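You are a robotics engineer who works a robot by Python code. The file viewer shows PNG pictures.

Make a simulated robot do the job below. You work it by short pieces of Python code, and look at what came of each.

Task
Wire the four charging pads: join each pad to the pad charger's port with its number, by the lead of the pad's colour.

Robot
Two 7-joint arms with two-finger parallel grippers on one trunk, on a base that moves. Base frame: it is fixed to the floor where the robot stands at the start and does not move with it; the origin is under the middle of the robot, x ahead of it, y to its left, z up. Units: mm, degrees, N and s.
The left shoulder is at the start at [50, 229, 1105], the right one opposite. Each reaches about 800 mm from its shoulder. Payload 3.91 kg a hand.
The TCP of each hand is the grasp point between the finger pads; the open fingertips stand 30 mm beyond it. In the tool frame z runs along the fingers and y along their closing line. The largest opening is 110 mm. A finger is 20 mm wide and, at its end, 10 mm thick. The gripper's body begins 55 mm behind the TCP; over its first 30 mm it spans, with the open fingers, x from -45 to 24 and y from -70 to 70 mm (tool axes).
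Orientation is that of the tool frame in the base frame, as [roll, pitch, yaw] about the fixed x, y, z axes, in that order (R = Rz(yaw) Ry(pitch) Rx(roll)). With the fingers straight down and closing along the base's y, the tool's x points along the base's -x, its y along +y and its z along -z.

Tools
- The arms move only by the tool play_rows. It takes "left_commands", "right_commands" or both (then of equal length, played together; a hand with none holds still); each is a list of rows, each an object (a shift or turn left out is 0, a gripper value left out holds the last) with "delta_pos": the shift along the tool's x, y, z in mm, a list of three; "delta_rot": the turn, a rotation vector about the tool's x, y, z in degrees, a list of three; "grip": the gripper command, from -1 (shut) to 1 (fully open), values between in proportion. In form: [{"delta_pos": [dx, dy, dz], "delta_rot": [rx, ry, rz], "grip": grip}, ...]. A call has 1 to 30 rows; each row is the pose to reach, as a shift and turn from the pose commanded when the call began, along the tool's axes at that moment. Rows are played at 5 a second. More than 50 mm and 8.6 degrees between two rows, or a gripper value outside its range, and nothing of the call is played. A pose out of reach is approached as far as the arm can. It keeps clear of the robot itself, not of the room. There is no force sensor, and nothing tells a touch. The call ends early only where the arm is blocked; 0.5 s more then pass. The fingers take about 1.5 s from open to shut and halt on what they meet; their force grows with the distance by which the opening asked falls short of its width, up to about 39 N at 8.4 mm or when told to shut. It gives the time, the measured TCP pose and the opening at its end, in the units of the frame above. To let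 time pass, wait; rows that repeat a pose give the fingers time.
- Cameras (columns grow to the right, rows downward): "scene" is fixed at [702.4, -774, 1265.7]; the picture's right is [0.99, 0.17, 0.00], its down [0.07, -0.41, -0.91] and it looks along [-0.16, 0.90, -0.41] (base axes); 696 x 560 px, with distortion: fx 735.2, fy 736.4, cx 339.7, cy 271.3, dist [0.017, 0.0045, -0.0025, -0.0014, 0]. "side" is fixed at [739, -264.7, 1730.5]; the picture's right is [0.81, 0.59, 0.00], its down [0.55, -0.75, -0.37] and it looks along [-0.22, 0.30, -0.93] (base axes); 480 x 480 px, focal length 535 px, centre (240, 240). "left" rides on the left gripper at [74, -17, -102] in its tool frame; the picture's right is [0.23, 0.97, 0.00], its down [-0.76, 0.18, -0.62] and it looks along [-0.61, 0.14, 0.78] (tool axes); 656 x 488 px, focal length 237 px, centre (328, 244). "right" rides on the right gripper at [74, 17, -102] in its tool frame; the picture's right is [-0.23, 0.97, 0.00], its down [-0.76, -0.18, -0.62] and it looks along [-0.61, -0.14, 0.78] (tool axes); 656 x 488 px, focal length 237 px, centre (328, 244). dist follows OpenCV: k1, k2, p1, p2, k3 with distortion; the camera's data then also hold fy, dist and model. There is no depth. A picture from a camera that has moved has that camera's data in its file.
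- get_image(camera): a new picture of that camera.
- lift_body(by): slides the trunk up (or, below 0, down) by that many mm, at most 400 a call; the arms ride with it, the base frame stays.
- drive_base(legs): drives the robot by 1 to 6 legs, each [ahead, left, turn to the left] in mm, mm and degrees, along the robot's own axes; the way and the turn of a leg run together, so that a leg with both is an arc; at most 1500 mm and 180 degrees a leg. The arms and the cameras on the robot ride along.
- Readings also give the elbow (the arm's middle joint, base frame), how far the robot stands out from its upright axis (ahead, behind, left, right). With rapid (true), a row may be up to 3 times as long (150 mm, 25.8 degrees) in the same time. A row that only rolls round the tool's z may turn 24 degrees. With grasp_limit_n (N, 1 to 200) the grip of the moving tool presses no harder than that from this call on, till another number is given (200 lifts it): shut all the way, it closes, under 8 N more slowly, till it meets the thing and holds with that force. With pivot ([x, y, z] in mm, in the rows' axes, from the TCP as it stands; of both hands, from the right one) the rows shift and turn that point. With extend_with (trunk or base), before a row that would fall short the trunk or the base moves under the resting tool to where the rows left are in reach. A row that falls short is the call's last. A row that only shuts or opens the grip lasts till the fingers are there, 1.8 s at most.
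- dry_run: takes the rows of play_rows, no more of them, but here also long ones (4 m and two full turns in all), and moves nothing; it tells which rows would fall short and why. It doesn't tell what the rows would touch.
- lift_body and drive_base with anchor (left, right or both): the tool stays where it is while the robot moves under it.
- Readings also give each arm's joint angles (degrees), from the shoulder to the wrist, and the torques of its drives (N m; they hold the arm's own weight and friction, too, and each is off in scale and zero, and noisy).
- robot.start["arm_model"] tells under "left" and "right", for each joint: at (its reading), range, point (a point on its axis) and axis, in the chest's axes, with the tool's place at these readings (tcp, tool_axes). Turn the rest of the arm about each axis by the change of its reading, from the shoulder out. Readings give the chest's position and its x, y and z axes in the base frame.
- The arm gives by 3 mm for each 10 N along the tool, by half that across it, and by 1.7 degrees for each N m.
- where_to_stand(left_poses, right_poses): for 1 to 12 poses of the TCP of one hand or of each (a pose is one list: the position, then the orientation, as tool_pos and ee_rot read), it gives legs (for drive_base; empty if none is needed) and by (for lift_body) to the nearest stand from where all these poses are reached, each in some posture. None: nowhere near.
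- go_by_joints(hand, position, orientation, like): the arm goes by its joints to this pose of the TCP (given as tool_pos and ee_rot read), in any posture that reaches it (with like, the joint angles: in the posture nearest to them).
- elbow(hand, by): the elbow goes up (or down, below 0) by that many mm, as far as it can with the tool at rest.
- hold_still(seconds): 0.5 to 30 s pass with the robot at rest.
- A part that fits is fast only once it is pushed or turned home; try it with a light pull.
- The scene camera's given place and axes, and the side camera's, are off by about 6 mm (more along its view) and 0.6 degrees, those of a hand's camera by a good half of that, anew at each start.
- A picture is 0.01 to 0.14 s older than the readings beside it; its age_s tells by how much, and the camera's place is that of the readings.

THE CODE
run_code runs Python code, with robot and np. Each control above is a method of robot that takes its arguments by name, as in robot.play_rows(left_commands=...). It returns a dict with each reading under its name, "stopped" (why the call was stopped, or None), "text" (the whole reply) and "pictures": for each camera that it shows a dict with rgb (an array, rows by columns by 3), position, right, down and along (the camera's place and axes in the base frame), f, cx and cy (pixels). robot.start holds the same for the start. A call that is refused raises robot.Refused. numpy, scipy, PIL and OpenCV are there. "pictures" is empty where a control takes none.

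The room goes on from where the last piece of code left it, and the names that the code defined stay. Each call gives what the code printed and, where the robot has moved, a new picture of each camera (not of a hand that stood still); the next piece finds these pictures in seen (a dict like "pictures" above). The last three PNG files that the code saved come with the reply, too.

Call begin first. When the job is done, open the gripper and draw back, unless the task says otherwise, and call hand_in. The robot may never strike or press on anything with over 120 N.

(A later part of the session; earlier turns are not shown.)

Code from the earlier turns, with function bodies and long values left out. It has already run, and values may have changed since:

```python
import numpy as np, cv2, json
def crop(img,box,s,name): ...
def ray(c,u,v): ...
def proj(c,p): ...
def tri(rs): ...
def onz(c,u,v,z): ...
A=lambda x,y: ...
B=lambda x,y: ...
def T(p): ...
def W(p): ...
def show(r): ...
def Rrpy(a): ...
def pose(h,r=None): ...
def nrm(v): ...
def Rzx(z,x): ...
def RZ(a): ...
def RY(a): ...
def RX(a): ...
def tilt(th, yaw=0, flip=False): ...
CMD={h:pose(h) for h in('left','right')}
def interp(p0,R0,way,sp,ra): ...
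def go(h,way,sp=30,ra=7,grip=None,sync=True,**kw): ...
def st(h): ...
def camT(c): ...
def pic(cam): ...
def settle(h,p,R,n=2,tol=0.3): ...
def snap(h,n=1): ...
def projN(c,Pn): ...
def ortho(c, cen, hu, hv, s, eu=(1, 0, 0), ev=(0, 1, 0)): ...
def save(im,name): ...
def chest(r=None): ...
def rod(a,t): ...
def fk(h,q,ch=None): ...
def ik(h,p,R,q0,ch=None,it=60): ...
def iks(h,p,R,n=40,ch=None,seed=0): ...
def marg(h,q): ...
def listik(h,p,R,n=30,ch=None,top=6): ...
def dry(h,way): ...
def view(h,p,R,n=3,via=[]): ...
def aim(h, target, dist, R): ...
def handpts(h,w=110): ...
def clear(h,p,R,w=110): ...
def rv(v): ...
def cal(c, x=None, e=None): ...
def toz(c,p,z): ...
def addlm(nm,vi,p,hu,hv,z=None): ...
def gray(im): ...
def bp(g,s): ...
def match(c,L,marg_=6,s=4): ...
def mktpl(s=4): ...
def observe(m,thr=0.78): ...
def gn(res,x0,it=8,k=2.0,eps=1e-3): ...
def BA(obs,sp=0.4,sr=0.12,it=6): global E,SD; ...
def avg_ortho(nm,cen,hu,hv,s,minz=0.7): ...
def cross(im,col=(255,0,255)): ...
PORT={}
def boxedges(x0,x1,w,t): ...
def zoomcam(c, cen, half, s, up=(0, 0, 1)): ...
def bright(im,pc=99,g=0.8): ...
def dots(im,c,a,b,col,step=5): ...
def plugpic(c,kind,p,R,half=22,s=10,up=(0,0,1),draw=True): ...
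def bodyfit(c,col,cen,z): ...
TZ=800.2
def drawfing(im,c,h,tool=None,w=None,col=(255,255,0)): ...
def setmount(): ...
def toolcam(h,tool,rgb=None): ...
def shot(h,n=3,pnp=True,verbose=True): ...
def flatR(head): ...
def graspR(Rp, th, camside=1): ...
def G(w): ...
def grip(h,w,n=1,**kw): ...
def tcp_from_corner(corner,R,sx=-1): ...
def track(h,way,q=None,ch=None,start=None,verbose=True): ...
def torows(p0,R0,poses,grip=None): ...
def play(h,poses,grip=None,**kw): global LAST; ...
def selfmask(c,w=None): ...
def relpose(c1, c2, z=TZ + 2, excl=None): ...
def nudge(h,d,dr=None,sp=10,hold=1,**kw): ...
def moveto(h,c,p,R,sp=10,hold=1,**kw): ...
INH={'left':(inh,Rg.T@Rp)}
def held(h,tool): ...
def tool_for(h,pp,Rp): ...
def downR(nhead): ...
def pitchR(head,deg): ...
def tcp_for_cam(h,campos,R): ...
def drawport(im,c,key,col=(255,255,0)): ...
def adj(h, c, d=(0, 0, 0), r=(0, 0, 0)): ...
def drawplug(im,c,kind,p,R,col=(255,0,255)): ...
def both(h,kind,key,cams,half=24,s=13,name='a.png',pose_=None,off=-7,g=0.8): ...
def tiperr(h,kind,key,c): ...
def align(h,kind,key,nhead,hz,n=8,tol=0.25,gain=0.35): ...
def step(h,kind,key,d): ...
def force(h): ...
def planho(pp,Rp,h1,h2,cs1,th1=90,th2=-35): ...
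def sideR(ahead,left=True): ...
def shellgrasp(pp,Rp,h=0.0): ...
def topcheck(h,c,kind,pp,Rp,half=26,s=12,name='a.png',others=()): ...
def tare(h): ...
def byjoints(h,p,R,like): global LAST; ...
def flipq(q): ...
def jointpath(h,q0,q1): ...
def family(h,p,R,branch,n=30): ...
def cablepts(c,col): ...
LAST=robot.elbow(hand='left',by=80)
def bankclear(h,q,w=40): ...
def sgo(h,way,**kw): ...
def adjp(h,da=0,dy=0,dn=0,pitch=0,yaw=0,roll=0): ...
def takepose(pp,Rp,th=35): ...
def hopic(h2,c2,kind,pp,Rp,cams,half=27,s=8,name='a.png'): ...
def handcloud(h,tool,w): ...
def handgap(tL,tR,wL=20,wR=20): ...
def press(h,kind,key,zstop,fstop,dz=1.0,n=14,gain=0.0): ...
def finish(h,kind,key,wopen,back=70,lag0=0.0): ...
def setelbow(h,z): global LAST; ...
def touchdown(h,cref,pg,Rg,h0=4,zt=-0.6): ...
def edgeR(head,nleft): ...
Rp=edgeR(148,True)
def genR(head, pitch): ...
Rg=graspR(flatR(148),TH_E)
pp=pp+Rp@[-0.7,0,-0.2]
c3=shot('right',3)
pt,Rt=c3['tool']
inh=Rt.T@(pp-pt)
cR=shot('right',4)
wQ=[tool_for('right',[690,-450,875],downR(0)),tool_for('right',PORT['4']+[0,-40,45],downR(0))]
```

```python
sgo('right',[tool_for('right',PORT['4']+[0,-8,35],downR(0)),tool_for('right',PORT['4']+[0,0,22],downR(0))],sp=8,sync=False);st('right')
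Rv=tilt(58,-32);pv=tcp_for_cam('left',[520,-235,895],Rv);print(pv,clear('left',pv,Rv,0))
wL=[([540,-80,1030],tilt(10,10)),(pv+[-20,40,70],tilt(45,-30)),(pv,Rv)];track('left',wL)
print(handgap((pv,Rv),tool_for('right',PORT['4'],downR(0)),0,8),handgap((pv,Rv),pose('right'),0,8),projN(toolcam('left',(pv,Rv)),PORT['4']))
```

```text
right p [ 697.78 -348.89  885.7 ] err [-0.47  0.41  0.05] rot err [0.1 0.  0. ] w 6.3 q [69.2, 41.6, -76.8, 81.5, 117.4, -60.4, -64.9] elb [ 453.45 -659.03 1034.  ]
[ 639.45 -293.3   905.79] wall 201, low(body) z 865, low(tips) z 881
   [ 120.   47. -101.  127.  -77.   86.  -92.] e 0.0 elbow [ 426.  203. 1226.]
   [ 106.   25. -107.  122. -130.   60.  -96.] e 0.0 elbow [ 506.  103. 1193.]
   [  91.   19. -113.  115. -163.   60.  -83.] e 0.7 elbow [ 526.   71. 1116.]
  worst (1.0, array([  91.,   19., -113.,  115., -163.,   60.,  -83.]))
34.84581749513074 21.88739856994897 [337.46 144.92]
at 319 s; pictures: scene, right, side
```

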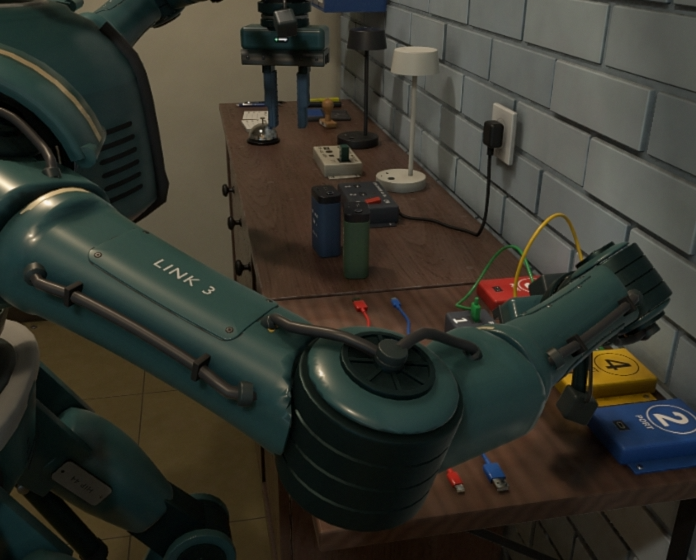

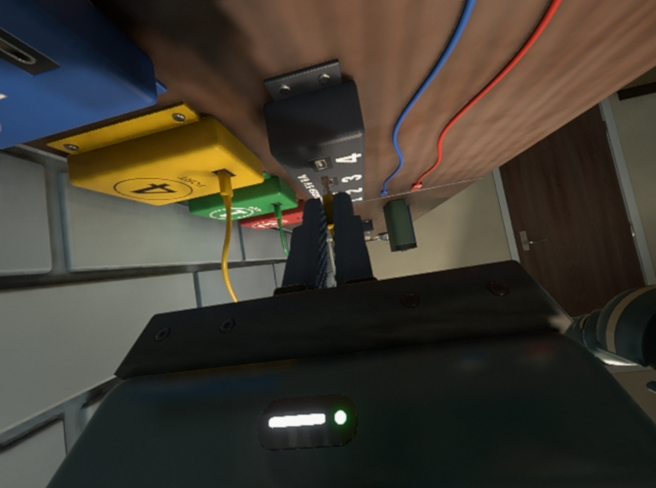

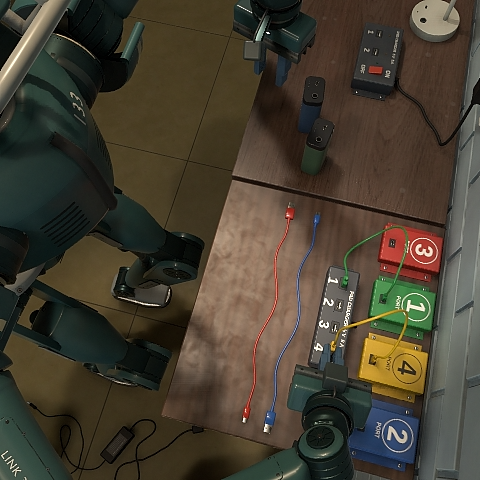

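```python
Rv=tilt(45,-32);pv=tcp_for_cam('left',[525,-228,912],Rv);print(pv,clear('left',pv,Rv,0))
wL=[([540,-80,1030],tilt(10,10)),(pv+[-20,40,70],tilt(38,-30)),(pv,Rv)];track('left',wL)
print(handgap((pv,Rv),tool_for('right',PORT['4'],downR(0)),0,8),handgap((pv,Rv),pose('right'),0,8),projN(toolcam('left',(pv,Rv)),PORT['4']))
sgo('left',wL,sp=20,sync=False,grip=G(30));st('left')
cR=shot('right',6);cL=shot('left',6);cS=shot('side',6)
both('right','A','4',[cR,cL,cS],24,9,off=-3,g=0.7)
```

```text
[ 643.64 -285.79  892.78] wall 197, low(body) z 881, low(tips) z 864
   [ 120.   47. -101.  127.  -77.   86.  -92.] e 0.0 elbow [ 426.  203. 1226.]
   [ 106.   25. -107.  118. -120.   60. -104.] e 0.0 elbow [ 507.  103. 1190.]
   [  94.   18. -111.  111. -142.   56.  -95.] e 0.0 elbow [ 527.   67. 1132.]
  worst (15.954114929470876, array([ 124.,   58., -103.,  128.,  -71.,   92.,  -72.]))
28.908810309544783 20.554601896515877 [318.99 181.08]
left p [ 642.28 -285.24  892.9 ] err [-1.36  0.55  0.12] rot err [-0. -0. -0.] w 30.0 q [93.4, 18.3, -110.1, 111.2, -142.0, 56.7, -96.2] elb [ 523.73   70.59 1127.5 ]
right pnp n 4 med px 0.03 corr [ 0.2  -0.16  0.07 -0.04 -0.02  0.02] sd [0.07 0.16 0.08]
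right tool [ 697.57 -350.24  885.47] vs cmd [-0.68 -0.94 -0.18] [0.15 0.07 0.08]
left pnp n 5 med px 0.06 corr [-0.05 -1.51  0.59 -0.1  -0.07  0.03] sd [0.12 0.09 0.08]
left tool [ 643.5  -287.59  893.72] vs cmd [-0.14 -1.8   0.94] [-0.08 -0.07  0.1 ]
tip - port [-0.76 -0.83  9.89] axis [-0.001, 0.003, -1.0] n [1.0, 0.001, -0.001]
at 324 s; pictures: scene, left, side, a.png
```

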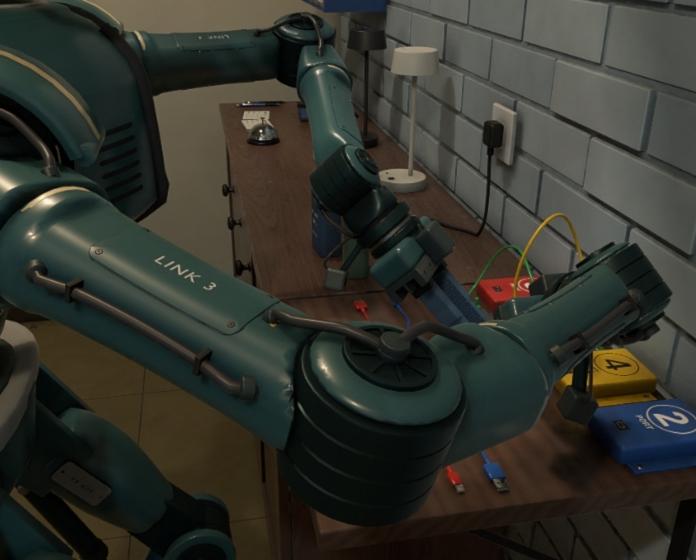

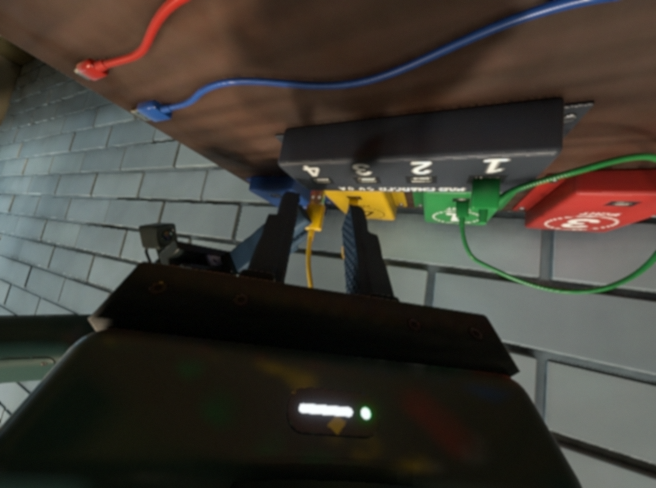

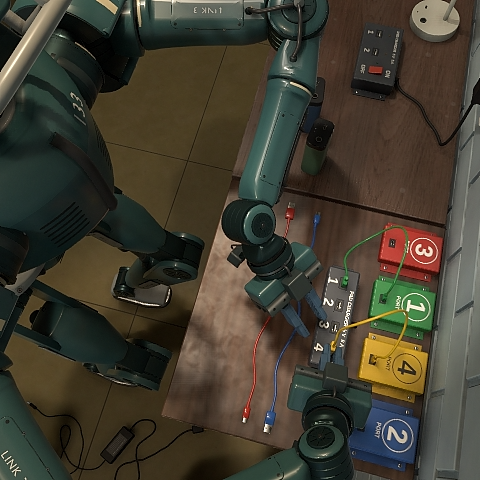

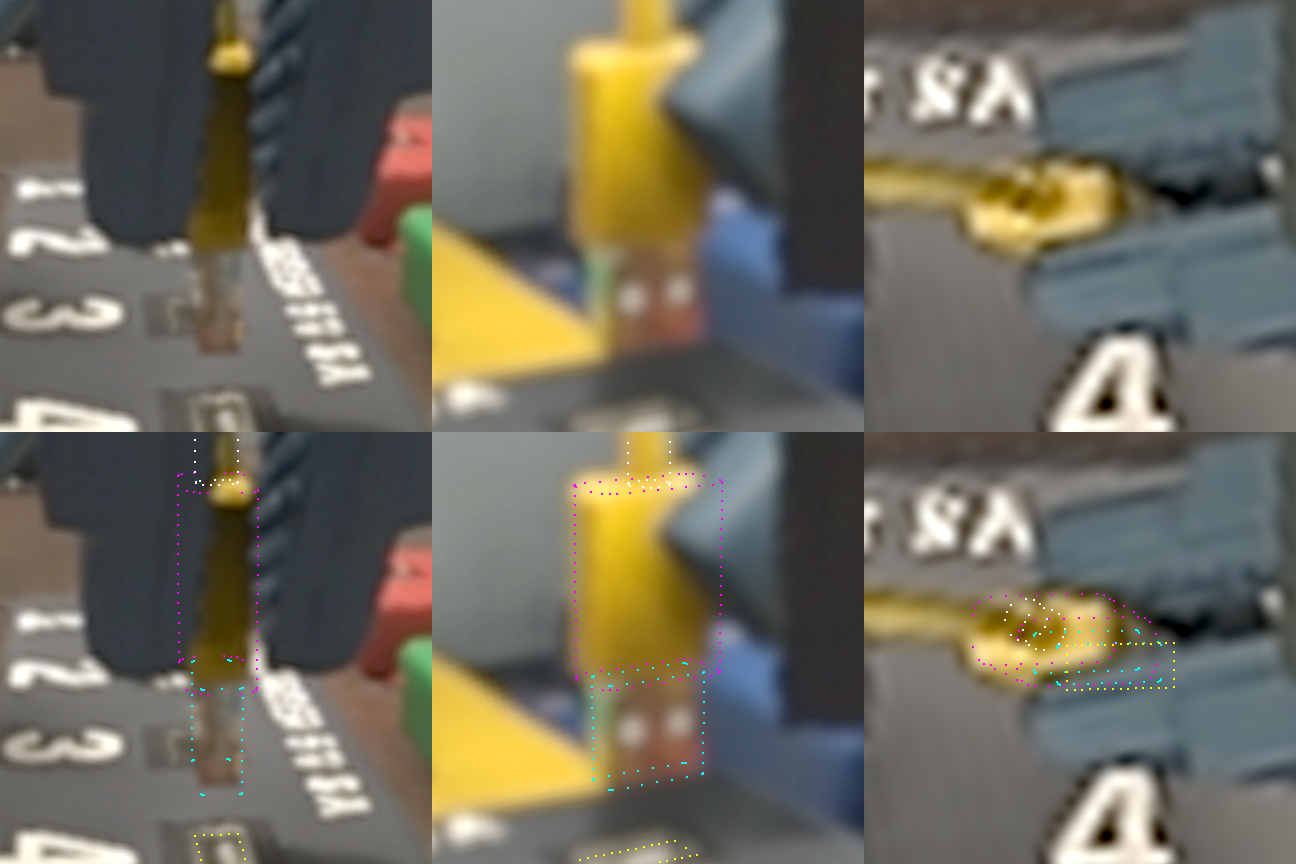

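```python
adj('right',cR,[-0.25,0.15,0.6])
nudge('right',[0.7,0.5,-8.3],sp=3)
cR=align('right','A','4',0,1.5);tare('right')
cR,e=press('right','A','4',-3,6,1.0,9)
cR=shot('right',5,verbose=False);cL=shot('left',5,verbose=False)
both('right','A','4',[cR,cL],24,12,off=-3,g=0.7)
```

```text
tip-port [-1.3  -0.72  3.08] ang [-0.17 -0.09 -0.04] nlm 3 cmd [0.45 0.65 0.8 ]
tip-port [-0.23 -0.77  1.99] ang [-0.17 -0.04 -0.02] nlm 3 cmd [0.91 0.91 0.12]
tip-port [-0.09  0.02  2.01] ang [-0.17 -0.1  -0.14] nlm 3 cmd [ 0.99  1.18 -0.06]
cmd [-0. -0. -1.] tip-port [0.15 1.3  0.03] lag [-0.76  0.02 -0.48] nlm 3 w 6.3 F [-0.4 -0.5  0.9]
cmd [-0. -0. -1.] tip-port [0.1  1.25 0.03] lag [-0.81 -0.03  0.52] nlm 3 w 6.3 F [0.3 0.4 0.1]
cmd [-0. -0. -1.] tip-port [ 0.09  1.28 -0.04] lag [-0.88 -0.11  1.37] nlm 3 w 6.3 F [-0.3 -0.3  2. ]
cmd [-0. -0. -1.] tip-port [ 0.58  0.49 -1.55] lag [-0.28 -0.97  0.82] nlm 0 w 6.3 F [-1.6 -0.6  4.3]
cmd [-0. -0. -1.] tip-port [ 0.53  1.26 -0.14] lag [-0.46 -0.25  3.19] nlm 2 w 6.3 F [-1.2 -0.8  5.6]
cmd [-0. -0. -1.] tip-port [ 0.57  1.24 -0.14] lag [-0.43 -0.44  4.09] nlm 2 w 6.3 F [-1.2 -0.9  7. ]
tip - port [ 0.57  1.24 -0.14] axis [0.002, 0.013, -1.0] n [1.0, 0.002, 0.002]
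at 329 s; pictures: scene, right, side, a.png
```

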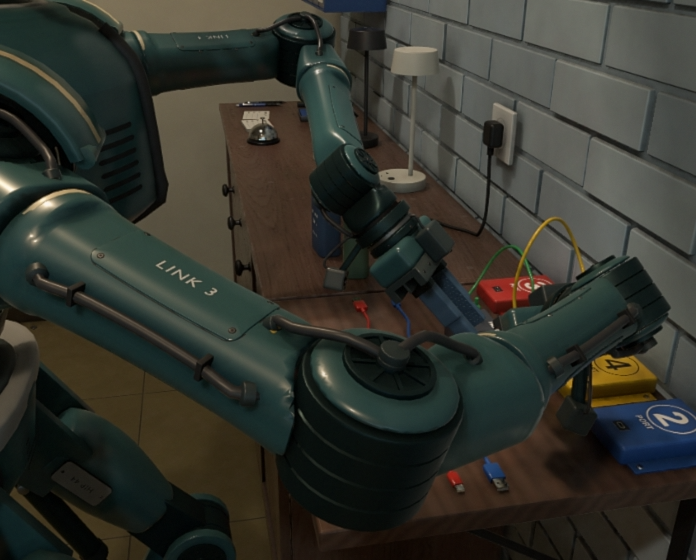

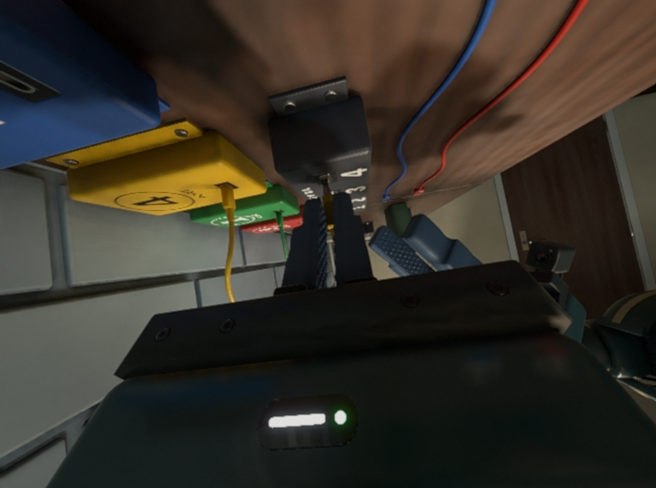

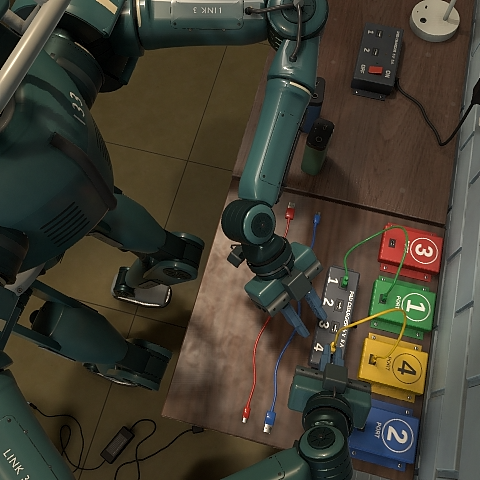

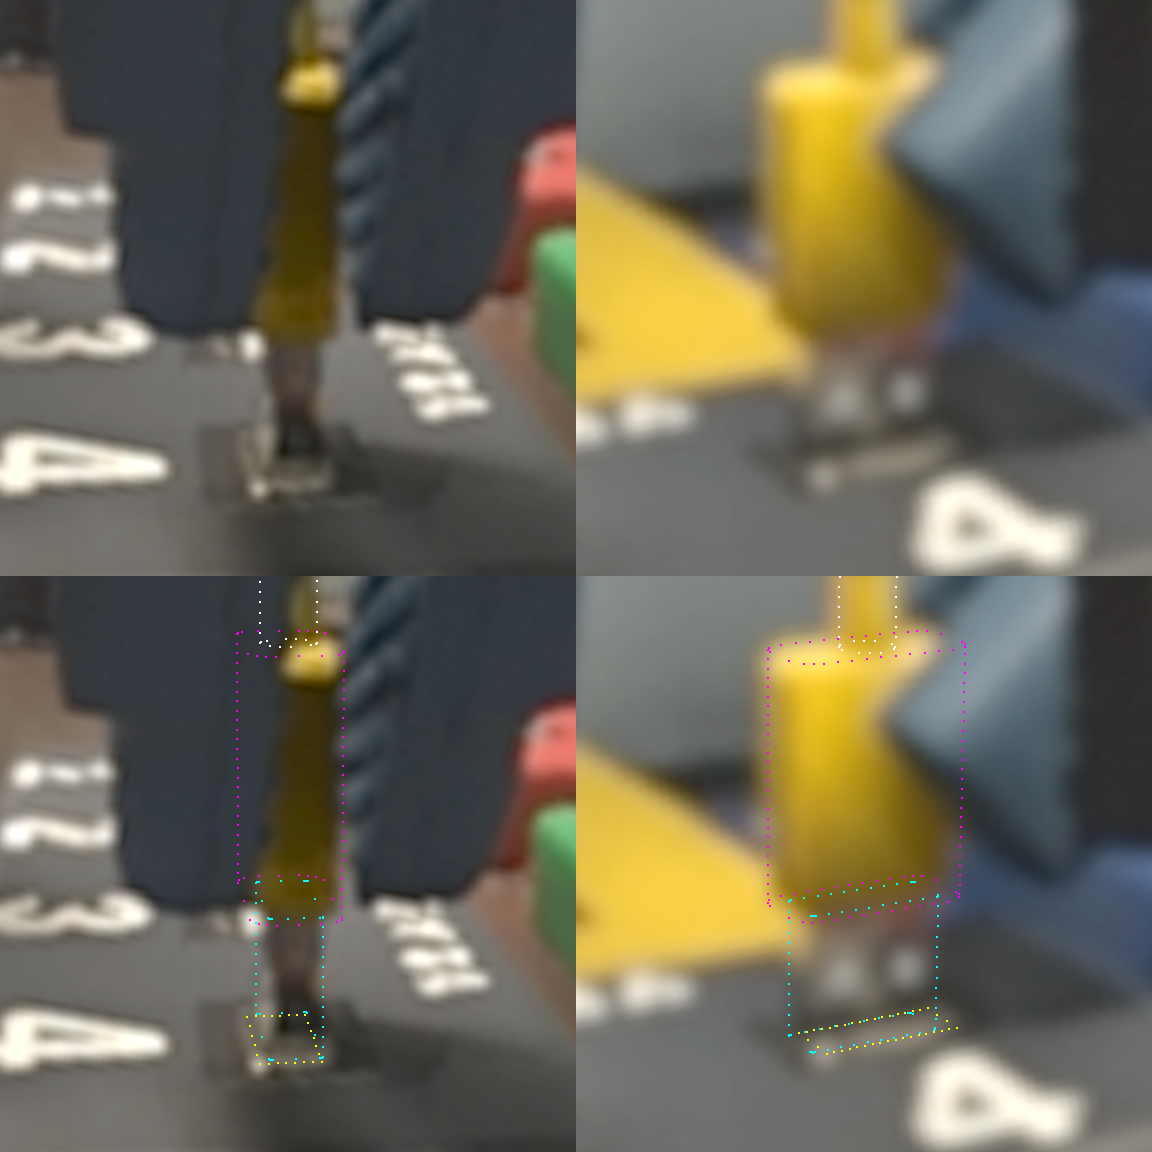

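```python
MINEL=0.17
def match(c,L,marg_=6,s=4):
    H,Wd=c['rgb'].shape[:2]
    if (L['p']-c['position'])@c['along']<20: return None
    cs=projN(c,L['p']+np.array([[a*L['hu'],b*L['hv'],0] for a in(-1,1) for b in(-1,1)]))
    if cs.min()<1 or cs[:,0].max()>Wd-2 or cs[:,1].max()>H-2: return None
    d=nrm(c['position']-L['p'])
    if d[2]<MINEL: return None
    im=bp(gray(ortho(c,L['p'],L['hu']+marg_,L['hv']+marg_,s)),s)
    r=cv2.matchTemplate(im,L['tpl'],cv2.TM_CCOEFF_NORMED)
    j,i=np.unravel_index(r.argmax(),r.shape)
    if not(0<j<r.shape[0]-1 and 0<i<r.shape[1]-1): return None
    dj=(r[j-1,i]-r[j+1,i])/(2*(r[j-1,i]-2*r[j,i]+r[j+1,i]));di=(r[j,i-1]-r[j,i+1])/(2*(r[j,i-1]-2*r[j,i]+r[j,i+1]))
    off=np.array([marg_-(j+dj)/s,marg_-(i+di)/s,0])
    return projN(c,L['p']+off),r[j,i],off
def seek(h,kind,key,n=10,zin=-1.0):
    # keep about 1 mm of preload and steer the tip to the centre until it sinks in
    c=shot(h,2,verbose=False);e=tiperr(h,kind,key,c);stuck=0
    for i in range(n):
        if e[2]<zin: break
        F=force(h)[2];dz=-0.7 if (e[2]>0.15 or F<2.0 or abs(e[:2]).max()<0.45) else (0.8 if F>3.5 else 0)
        if F>7: dz=1.0
        lat=np.clip(-0.45*e[:2]*(abs(e[:2])>0.25),-0.6,0.6)
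        c,e=step(h,kind,key,[*lat,dz])
    return c,e
step('right','A','4',[-0.3,-0.5,3.0])
cR,e=seek('right','A','4')
```

```text
cmd [-0.3 -0.5  3. ] tip-port [ 0.6   1.24 -0.07] lag [-0.02  0.22  1.25] nlm 3 w 6.3 F [-0.7 -0.3  4.6]
cmd [-0.27 -0.56  0.8 ] tip-port [ 0.03  0.25 -0.96] lag [-0.45 -0.03 -0.31] nlm 2 w 6.3 F [2.2 0.9 0.9]
cmd [-0.  -0.  -0.7] tip-port [ 0.04  0.41 -1.05] lag [-0.39  0.22  0.36] nlm 3 w 6.3 F [1.7 0.7 0.4]
at 330 s; pictures: scene, side
```

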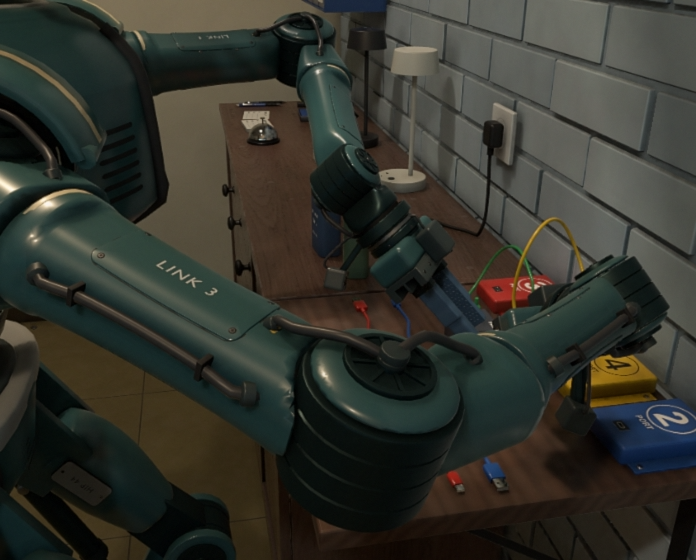

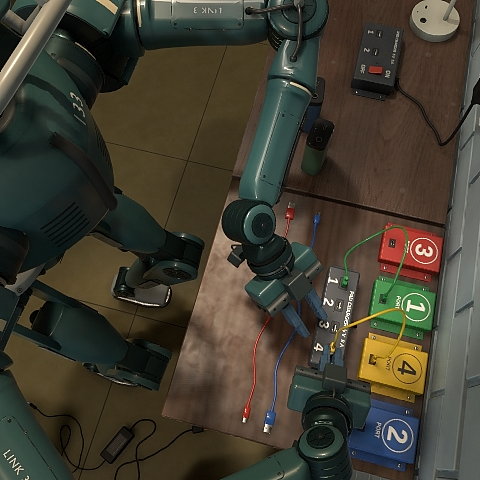

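```python
cR,e=press('right','A','4',-5,10,1.3,6)
if e[2]<-3: cR,e=press('right','A','4',-13.2,19,1.6,14)
cR=shot('right',5,verbose=False);cL=shot('left',5,verbose=False)
both('right','A','4',[cR,cL],24,12,off=-3,g=0.7)
```

```text
cmd [-0.  -0.  -1.3] tip-port [ 0.06  0.37 -1.26] lag [-0.38  0.06  1.37] nlm 2 w 6.3 F [1.  1.6 1. ]
cmd [-0.  -0.  -1.3] tip-port [ 0.03  0.26 -2.34] lag [-0.35 -0.15  1.53] nlm 2 w 6.3 F [0.2 0.5 3.2]
cmd [-0.  -0.  -1.3] tip-port [ 0.06  0.19 -2.9 ] lag [-0.34 -0.26  2.24] nlm 2 w 6.3 F [0.  0.2 4.7]
cmd [-0.  -0.  -1.3] tip-port [ 0.1   0.23 -3.82] lag [-0.29 -0.25  2.6 ] nlm 2 w 6.3 F [-0.   0.4  5.2]
cmd [-0.  -0.  -1.3] tip-port [ 0.06  0.31 -5.44] lag [-0.5  -0.12  2.31] nlm 2 w 6.2 F [ 1.1 -0.2  5.4]
cmd [-0.  -0.  -1.6] tip-port [ 0.    0.41 -5.66] lag [-0.66 -0.16  3.6 ] nlm 2 w 6.3 F [2.3 1.5 5.5]
cmd [-0.  -0.  -1.6] tip-port [ 0.03  0.03 -5.91] lag [-0.52 -0.64  4.89] nlm 2 w 6.3 F [0.3 1.6 7.5]
cmd [-0.  -0.  -1.6] tip-port [ 0.01  0.19 -6.48] lag [-0.62 -0.55  5.87] nlm 2 w 6.3 F [1.3 1.  9.2]
cmd [-0.  -0.  -1.6] tip-port [ 0.05  0.51 -7.28] lag [-0.66 -0.33  6.59] nlm 2 w 6.3 F [ 1.4  1.1 11.2]
cmd [-0.  -0.  -1.6] tip-port [ 0.1   0.5  -7.47] lag [-0.61 -0.39  7.97] nlm 2 w 6.3 F [ 1.2  0.9 12.2]
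cmd [-0.  -0.  -1.6] tip-port [ -0.49   0.45 -11.03] lag [-1.17 -0.37  6.06] nlm 0 w 6.3 F [ 0.7  0.8 11.7]
cmd [ 0.  -0.  -1.6] tip-port [  0.67   0.69 -11.61] lag [-0.   -0.16  7.06] nlm 0 w 6.3 F [ 0.9  0.6 12.4]
cmd [-0.  -0.  -1.6] tip-port [  0.64   0.75 -11.67] lag [ 0.   -0.17  8.56] nlm 0 w 6.3 F [-0.4 -1.3 15.4]
cmd [-0.  -0.  -1.6] tip-port [ -0.34   0.97 -11.81] lag [-1.    0.01  9.98] nlm 0 w 6.3 F [-1.  -2.3 17.4]
cmd [ 0.  -0.  -1.6] tip-port [  0.06   0.46 -11.7 ] lag [-0.61 -0.56 11.65] nlm 0 w 6.3 F [-1.4 -2.4 19. ]
cmd [-0.  -0.  -1.6] tip-port [ -0.26   0.89 -11.87] lag [-0.95 -0.21 13.03] nlm 0 w 6.3 F [-1.8 -3.2 22.3]
tip - port [ -0.26   0.89 -11.87] axis [0.007, 0.024, -1.0] n [1.0, 0.0, 0.007]
at 339 s; pictures: scene, right, side, a.png
```

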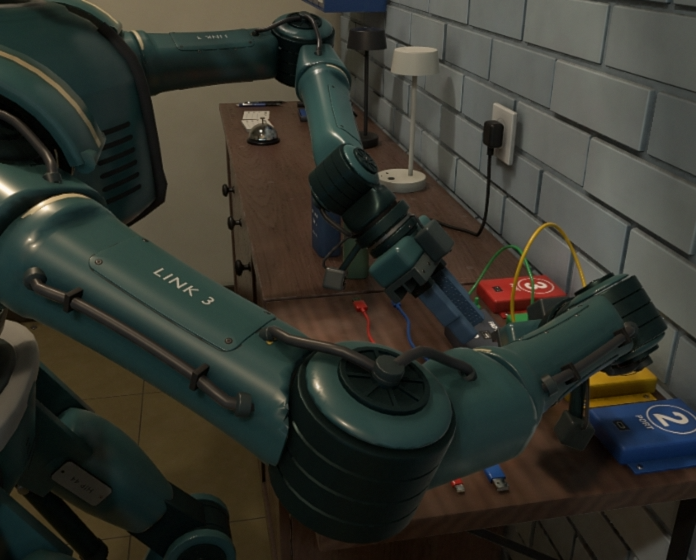

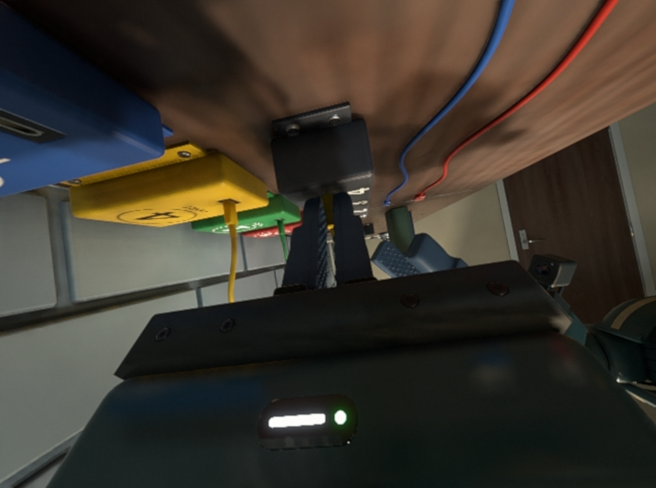

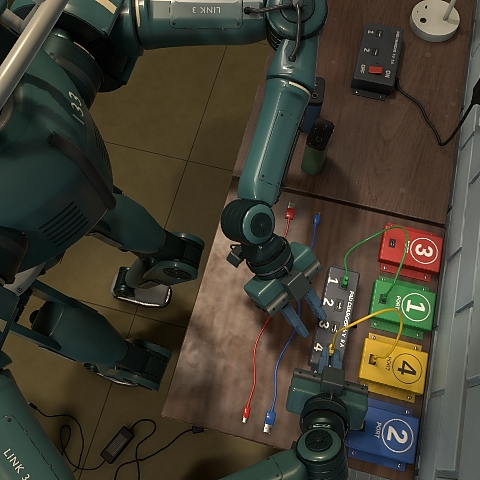

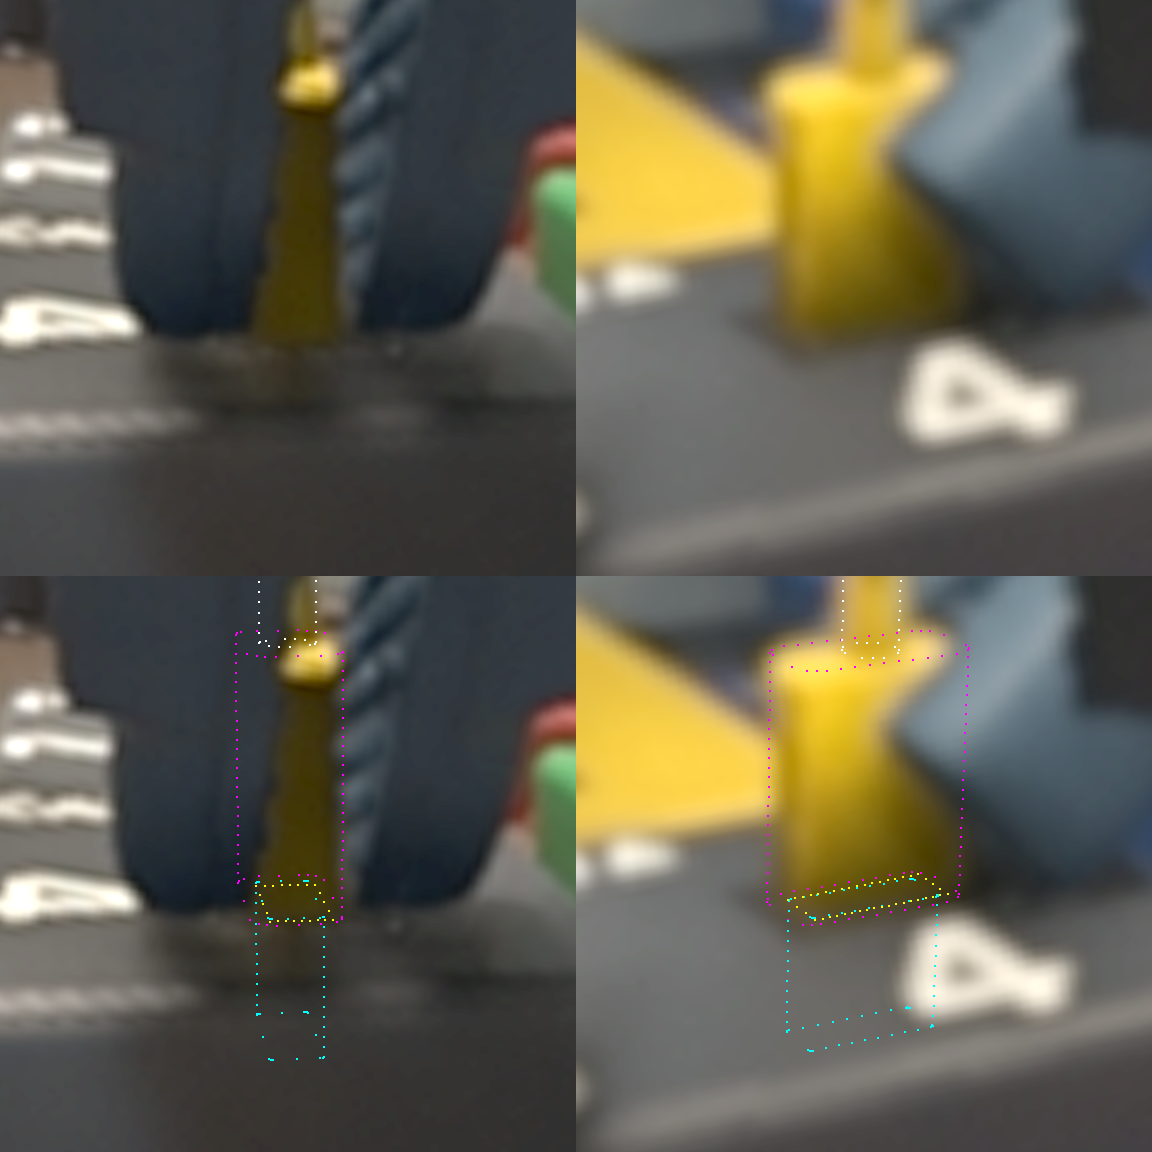

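```python
def plugshift(c1,c2,cen):
    a,b=[zoomcam(dict(c1,rgb=c['rgb']),cen,9,8)['rgb'].astype(np.float32).mean(2) for c in(c1,c2)]
    Wm=np.eye(2,3,dtype=np.float32);cv2.findTransformECC(a,b,Wm,cv2.MOTION_TRANSLATION);return Wm[:,2]/8
step('right','A','4',[0,0,8]);step('right','A','4',[0,0,5.2]);c1=shot('left',4,verbose=False)
step('right','A','4',[0,0,2.2]);c2=shot('left',4,verbose=False)
s=plugshift(c1,c2,PORT['4']+[0,4,20]);print('plug shift in picture, mm',s,'since pressed',plugshift(cL,c2,PORT['4']+[0,4,20]))
if abs(s[1])<0.4:
    nudge('right',[0,0,-2]);grip('right',18,2)
    nudge('right',CMD['right'][1]@[0,0,-20],sp=5);nudge('right',CMD['right'][1]@[0,0,-60],sp=10)
sgo('left',(pv+[-40,40,70],tilt(38,-30)),sync=False)
```

```text
cmd [0. 0. 8.] tip-port [  0.64   0.09 -11.97] lag [-0.07 -0.66  5.17] nlm 0 w 6.0 F [3.6 1.4 8.4]
cmd [0.  0.  5.2] tip-port [ -0.02   0.12 -11.99] lag [-0.6  -0.3   0.18] nlm 0 w 6.0 F [4.  3.2 0.6]
cmd [0.  0.  2.2] tip-port [ -0.59   0.6  -11.84] lag [-1.26  0.39 -1.74] nlm 0 w 6.4 F [ 5.8  3.3 -2.7]
plug shift in picture, mm [-0.   -0.04] since pressed [ 0.54 -0.72]
at 345 s; pictures: scene, right, left, side
```

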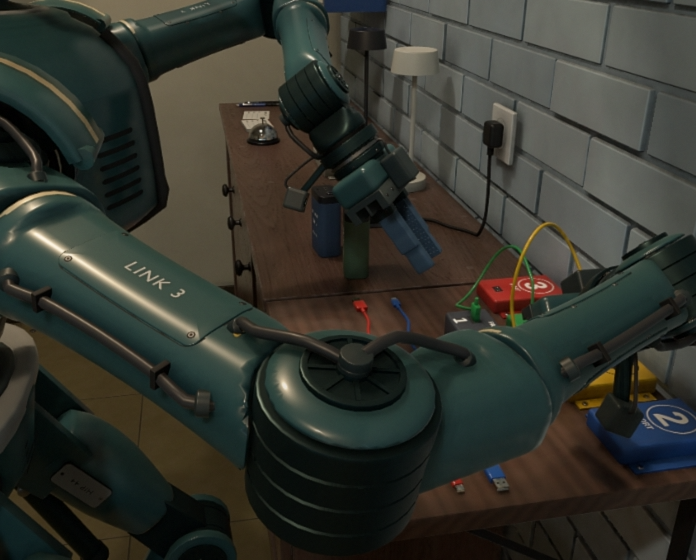

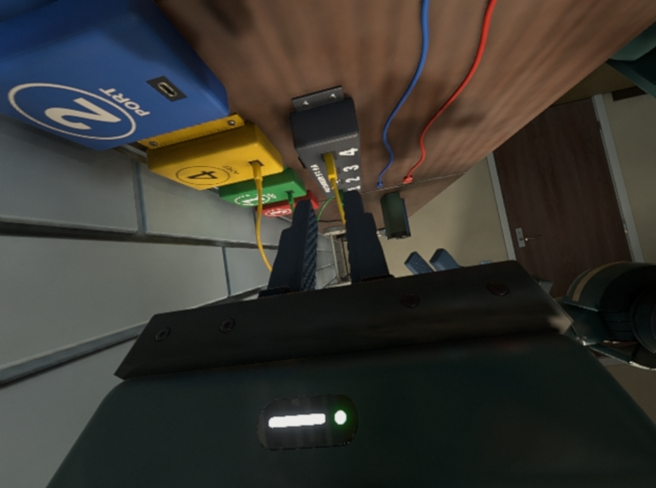

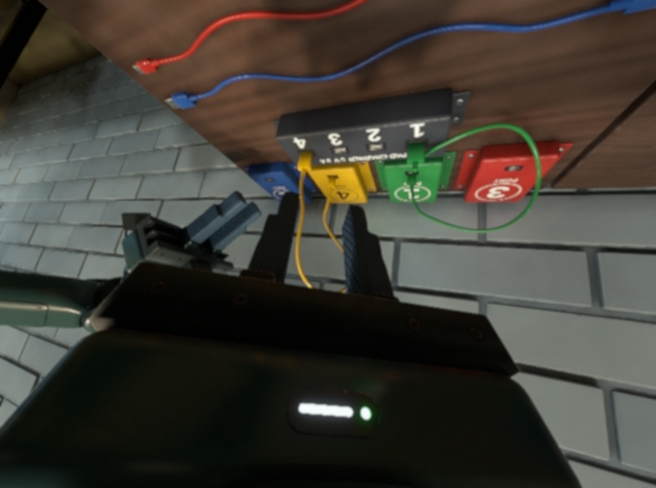

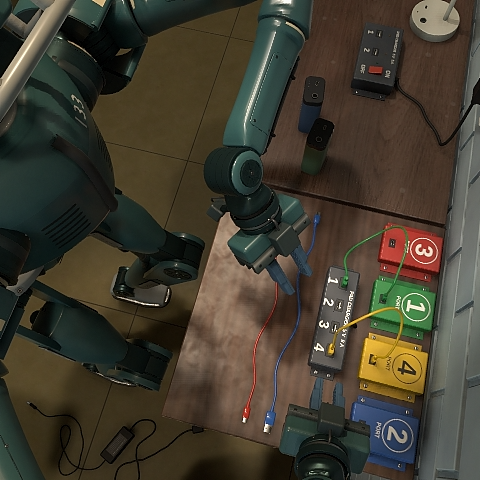

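```python
RWAIT=(np.array([660,-590,1000.]),tilt(35,80))
sgo('right',[(CMD['right'][0]+[-10,-70,40],tilt(45,88)),RWAIT],sync=False,grip=-1);st('right')
pp=np.array([587.5,-460.0,TZ+3]);Rp=flatR(-90);Rg=graspR(Rp,35);pg=tcp_from_corner(pp+Rp@[-12.8,0,-3],Rg)
w1=[([580,-250,975],tilt(5,20)),([580,-280,965],tilt(35,-90,True))];track('left',w1)
sgo('left',w1,sync=False);setelbow('left',1080)
wL=[(pg+[-10,10,60],Rg),(pg+[0,0,22],Rg)];track('left',wL);print(clear('left',pg,Rg,26),handgap((pg,Rg),pose('right'),26,0))
sgo('left',wL,sp=20,sync=False,grip=G(26));st('left')
cL=shot('left',4);topcheck('left',cL,'C',pp,Rp)
```

```text
right p [ 657.92 -591.08 1001.9 ] err [-2.08 -1.08  1.9 ] rot err [ 0.11  0.06 -0.14] w 0.0 q [83.9, 68.7, -73.6, 83.7, 118.5, -85.4, -64.4] elb [ 350.36 -749.8  1102.7 ]
   [106.  13. -98. 100. -81.  85. -74.] e 0.0 elbow [ 522.   41. 1193.]
   [ 95.  29. -94. 108. -79.  53. -13.] e 0.0 elbow [ 507.  120. 1135.]
  worst (23.36479294616211, array([ 107.,   23., -104.,  121., -116.,   66.,  -96.]))
left p [ 579.05 -279.92  966.7 ] err [-0.95  0.08  1.7 ] rot err [-0.1  -0.08  0.06] w 30.0 q [80.6, 28.0, -78.9, 108.5, -89.3, 64.3, -11.3] elb [ 508.73  120.33 1075.4 ]
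   [  64.   11.  -83.   92. -102.   39.  -17.] e 0.0 elbow [505.  29. 988.]
   [ 61.   8. -84.  85. -99.  36. -24.] e 0.0 elbow [498.  14. 971.]
  worst (31.16097239699689, array([ 61.,   8., -84.,  85., -99.,  36., -24.]))
wall 214, low(body) z 820, low(tips) z 800 160.07813414885902
left p [ 586.42 -426.93  849.4 ] err [-1.08  1.43  1.8 ] rot err [-0.2  -0.17  0.25] w 25.9 q [60.3, 8.5, -83.3, 85.6, -100.5, 36.5, -23.5] elb [496.59  15.25 968.9 ]
left tool [ 586.48 -427.49  848.91] vs cmd [-1.02  0.87  1.31] [-0.2  -0.22  0.3 ]
at 356 s; pictures: scene, right, left, side, a.png
```

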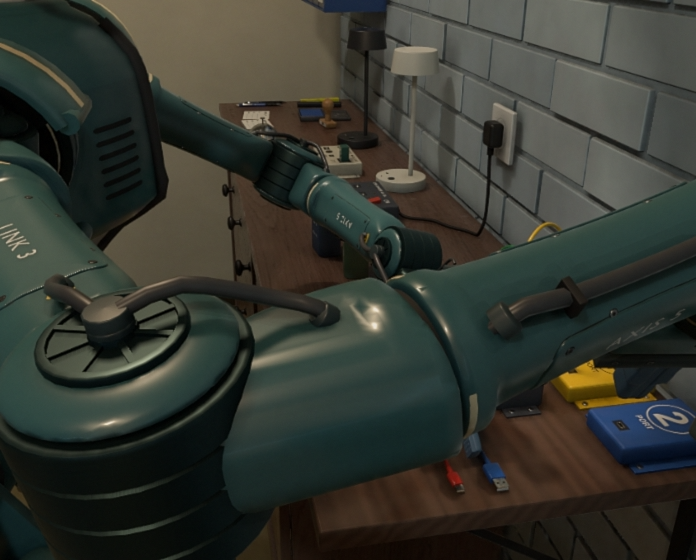

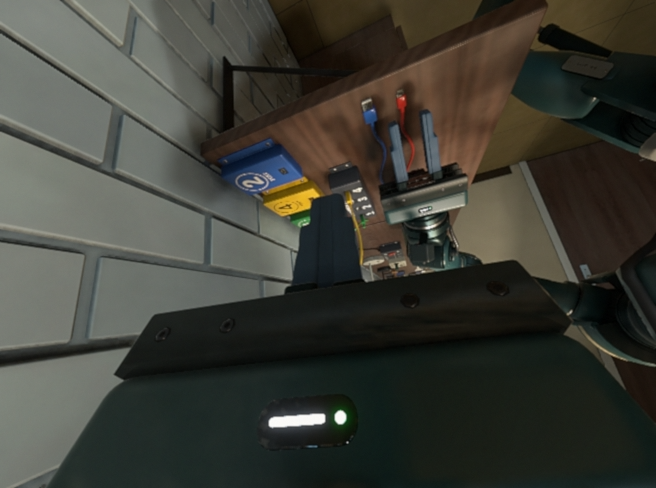

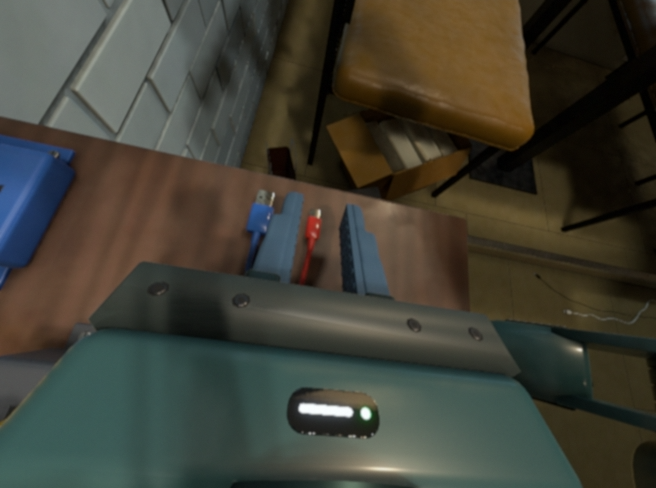

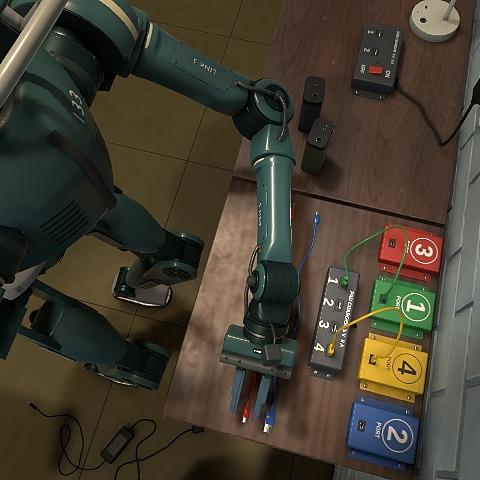

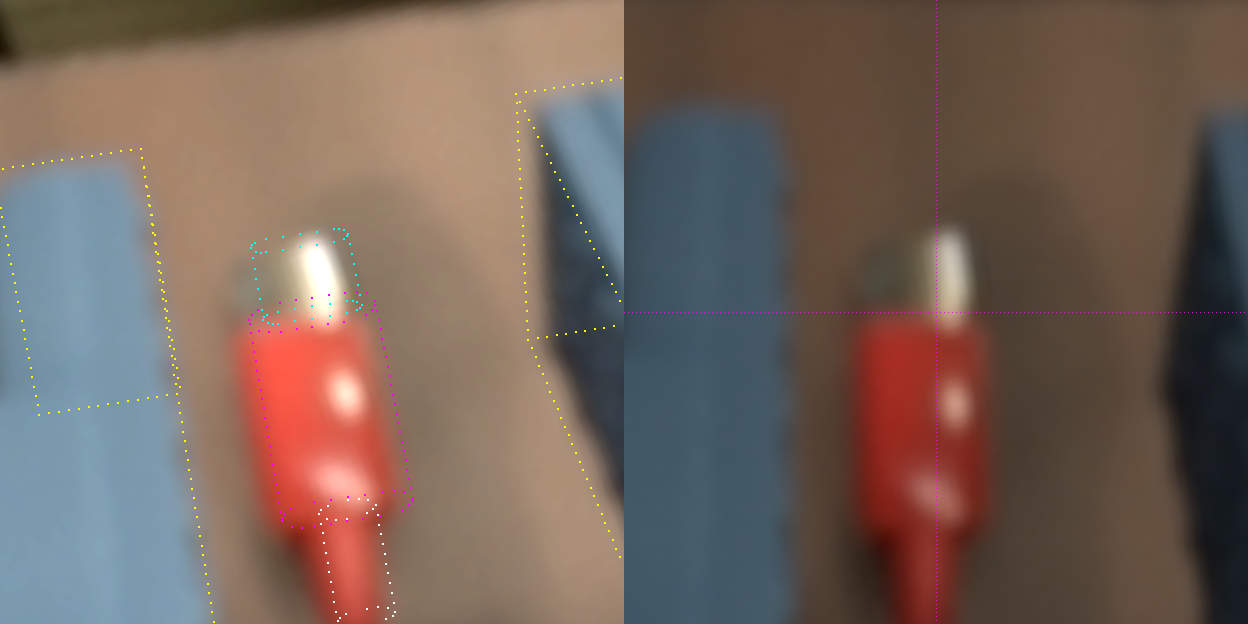

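```python
pp=pp+Rp@[-0.3,1.2,0];Rp=flatR(-89.6);Rg=graspR(Rp,35);pg=tcp_from_corner(pp+Rp@[-12.6,0,-3],Rg)
moveto('left',cL,pg+[0,0,6],Rg,sp=6);cL=shot('left',4);topcheck('left',cL,'C',pp,Rp,name='b.png')
c1=touchdown('left',cL,pg,Rg,h0=3,zt=-0.3)
topcheck('left',c1,'C',pp,Rp)
```

```text
left tool [ 589.13 -429.67  831.25] vs cmd [-0.37 -0.54  0.96] [-0.43 -0.34  0.18]
rel [ 0.09 -0.25  2.13] z 3.25 F [-0. -0. -0.] 8 0
rel [ 0.22 -0.03  1.62] z 2.60 F [-0.3  1.2  0.5] 8 0
rel [ 0.02 -0.76 -1.3 ] z 0.24 F [-0.2  0.6  0.1] 8 0
rel [-0.15 -1.08 -1.89] z 0.10 F [-0.3 -0.1 -0. ] 8 0
rel [ 0.96 -0.49 -0.98] z 0.98 F [ 0.  -0.9 -0.6] 8 0
at 359 s; pictures: scene, left, side, b.png, a.png
```

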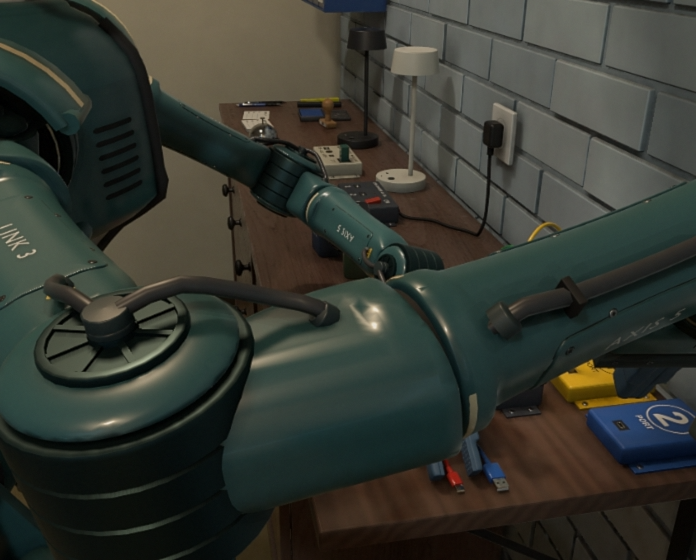

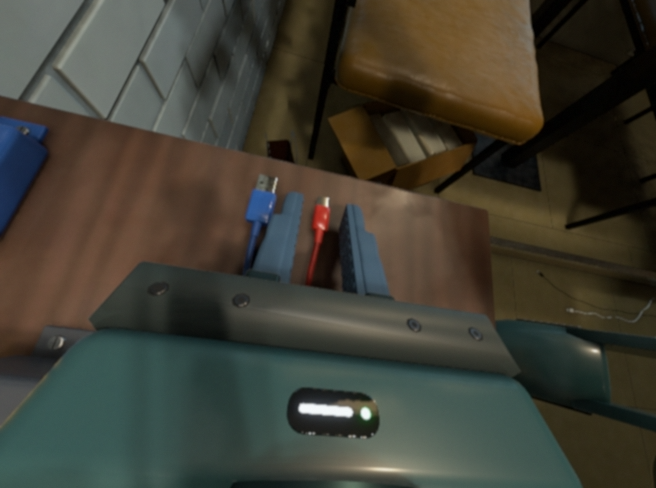

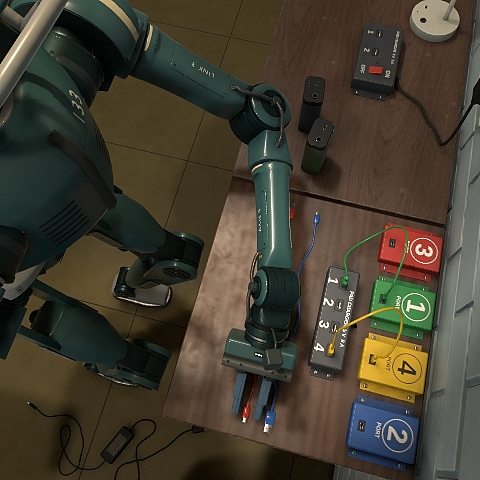

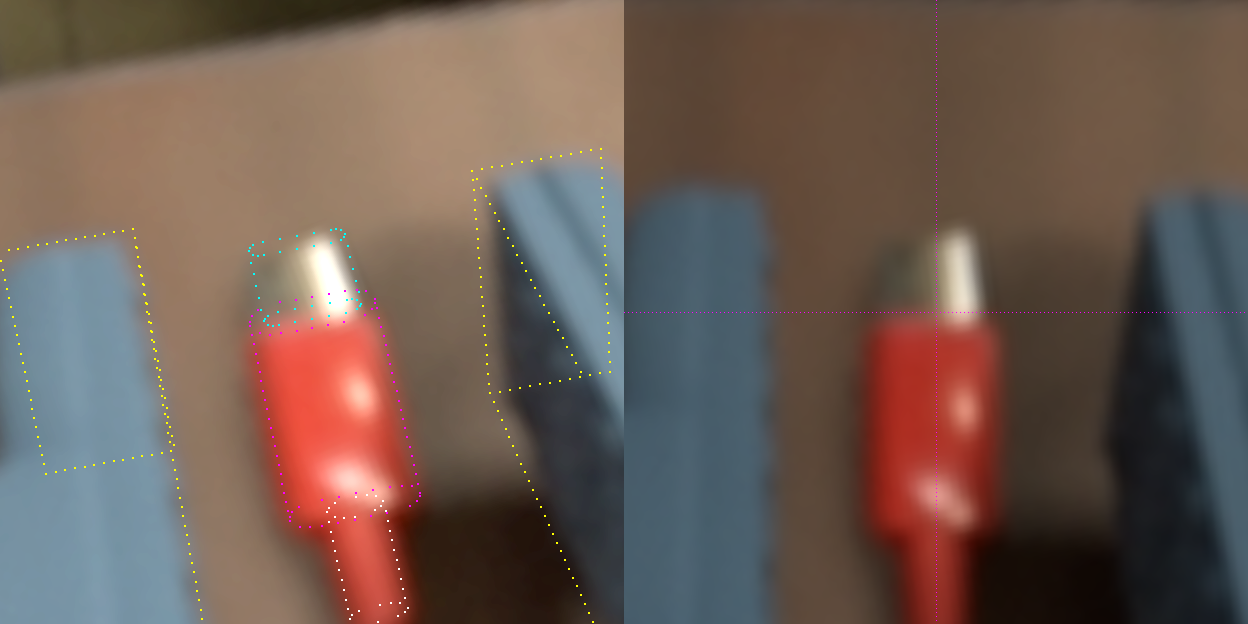

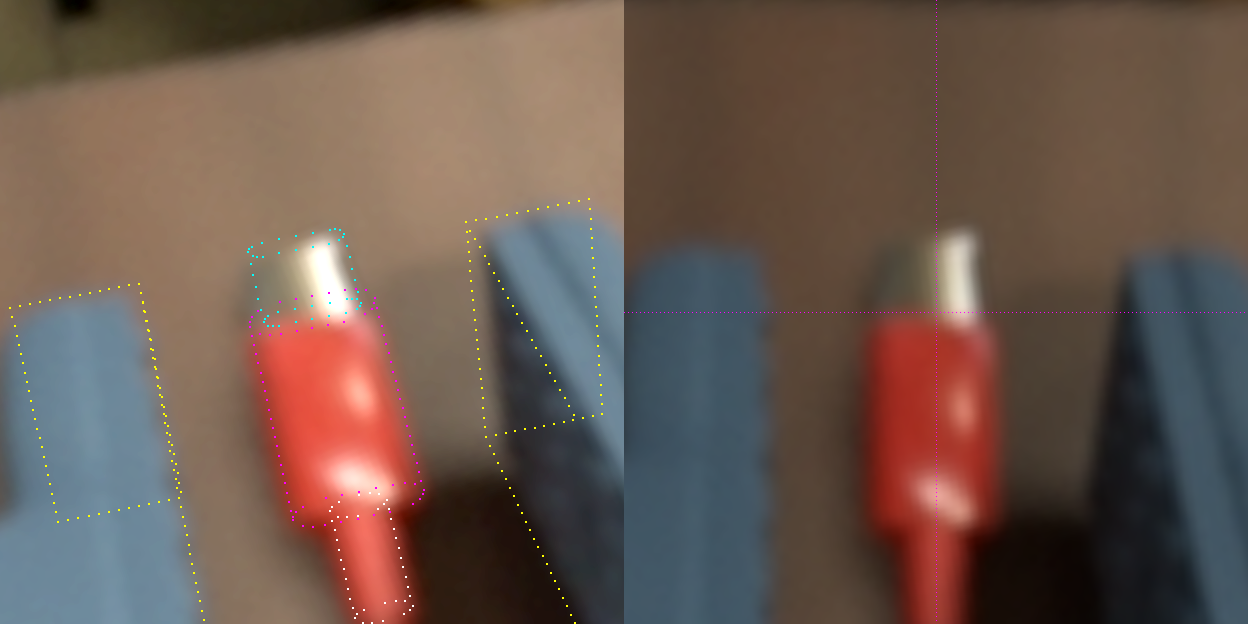

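```python
for i in range(4):
    c=shot('left',2,verbose=False);F=force('left');print(c['tool'][0]-pg,F.round(1))
    if F[2]>1.8 or c['tool'][0][2]-pg[2]<-0.9: break
    nudge('left',[0,0,-0.7])
c1=shot('left',4,verbose=False);print(c1['tool'][0]-pg,force('left').round(1))
topcheck('left',c1,'C',pp,Rp)
```

```text
[1.2  0.12 0.85] [ 0.  -0.9 -0.6]
[0.6  0.39 0.39] [-0.2  0.4 -0.1]
[0.49 0.31 0.29] [-0.  -0.8 -0.6]
[0.51 0.42 0.16] [-0.4  0.5  1.3]
[ 0.19  0.57 -0.54] [-0.4  0.7  3.5]
at 361 s; pictures: scene, side, a.png
```

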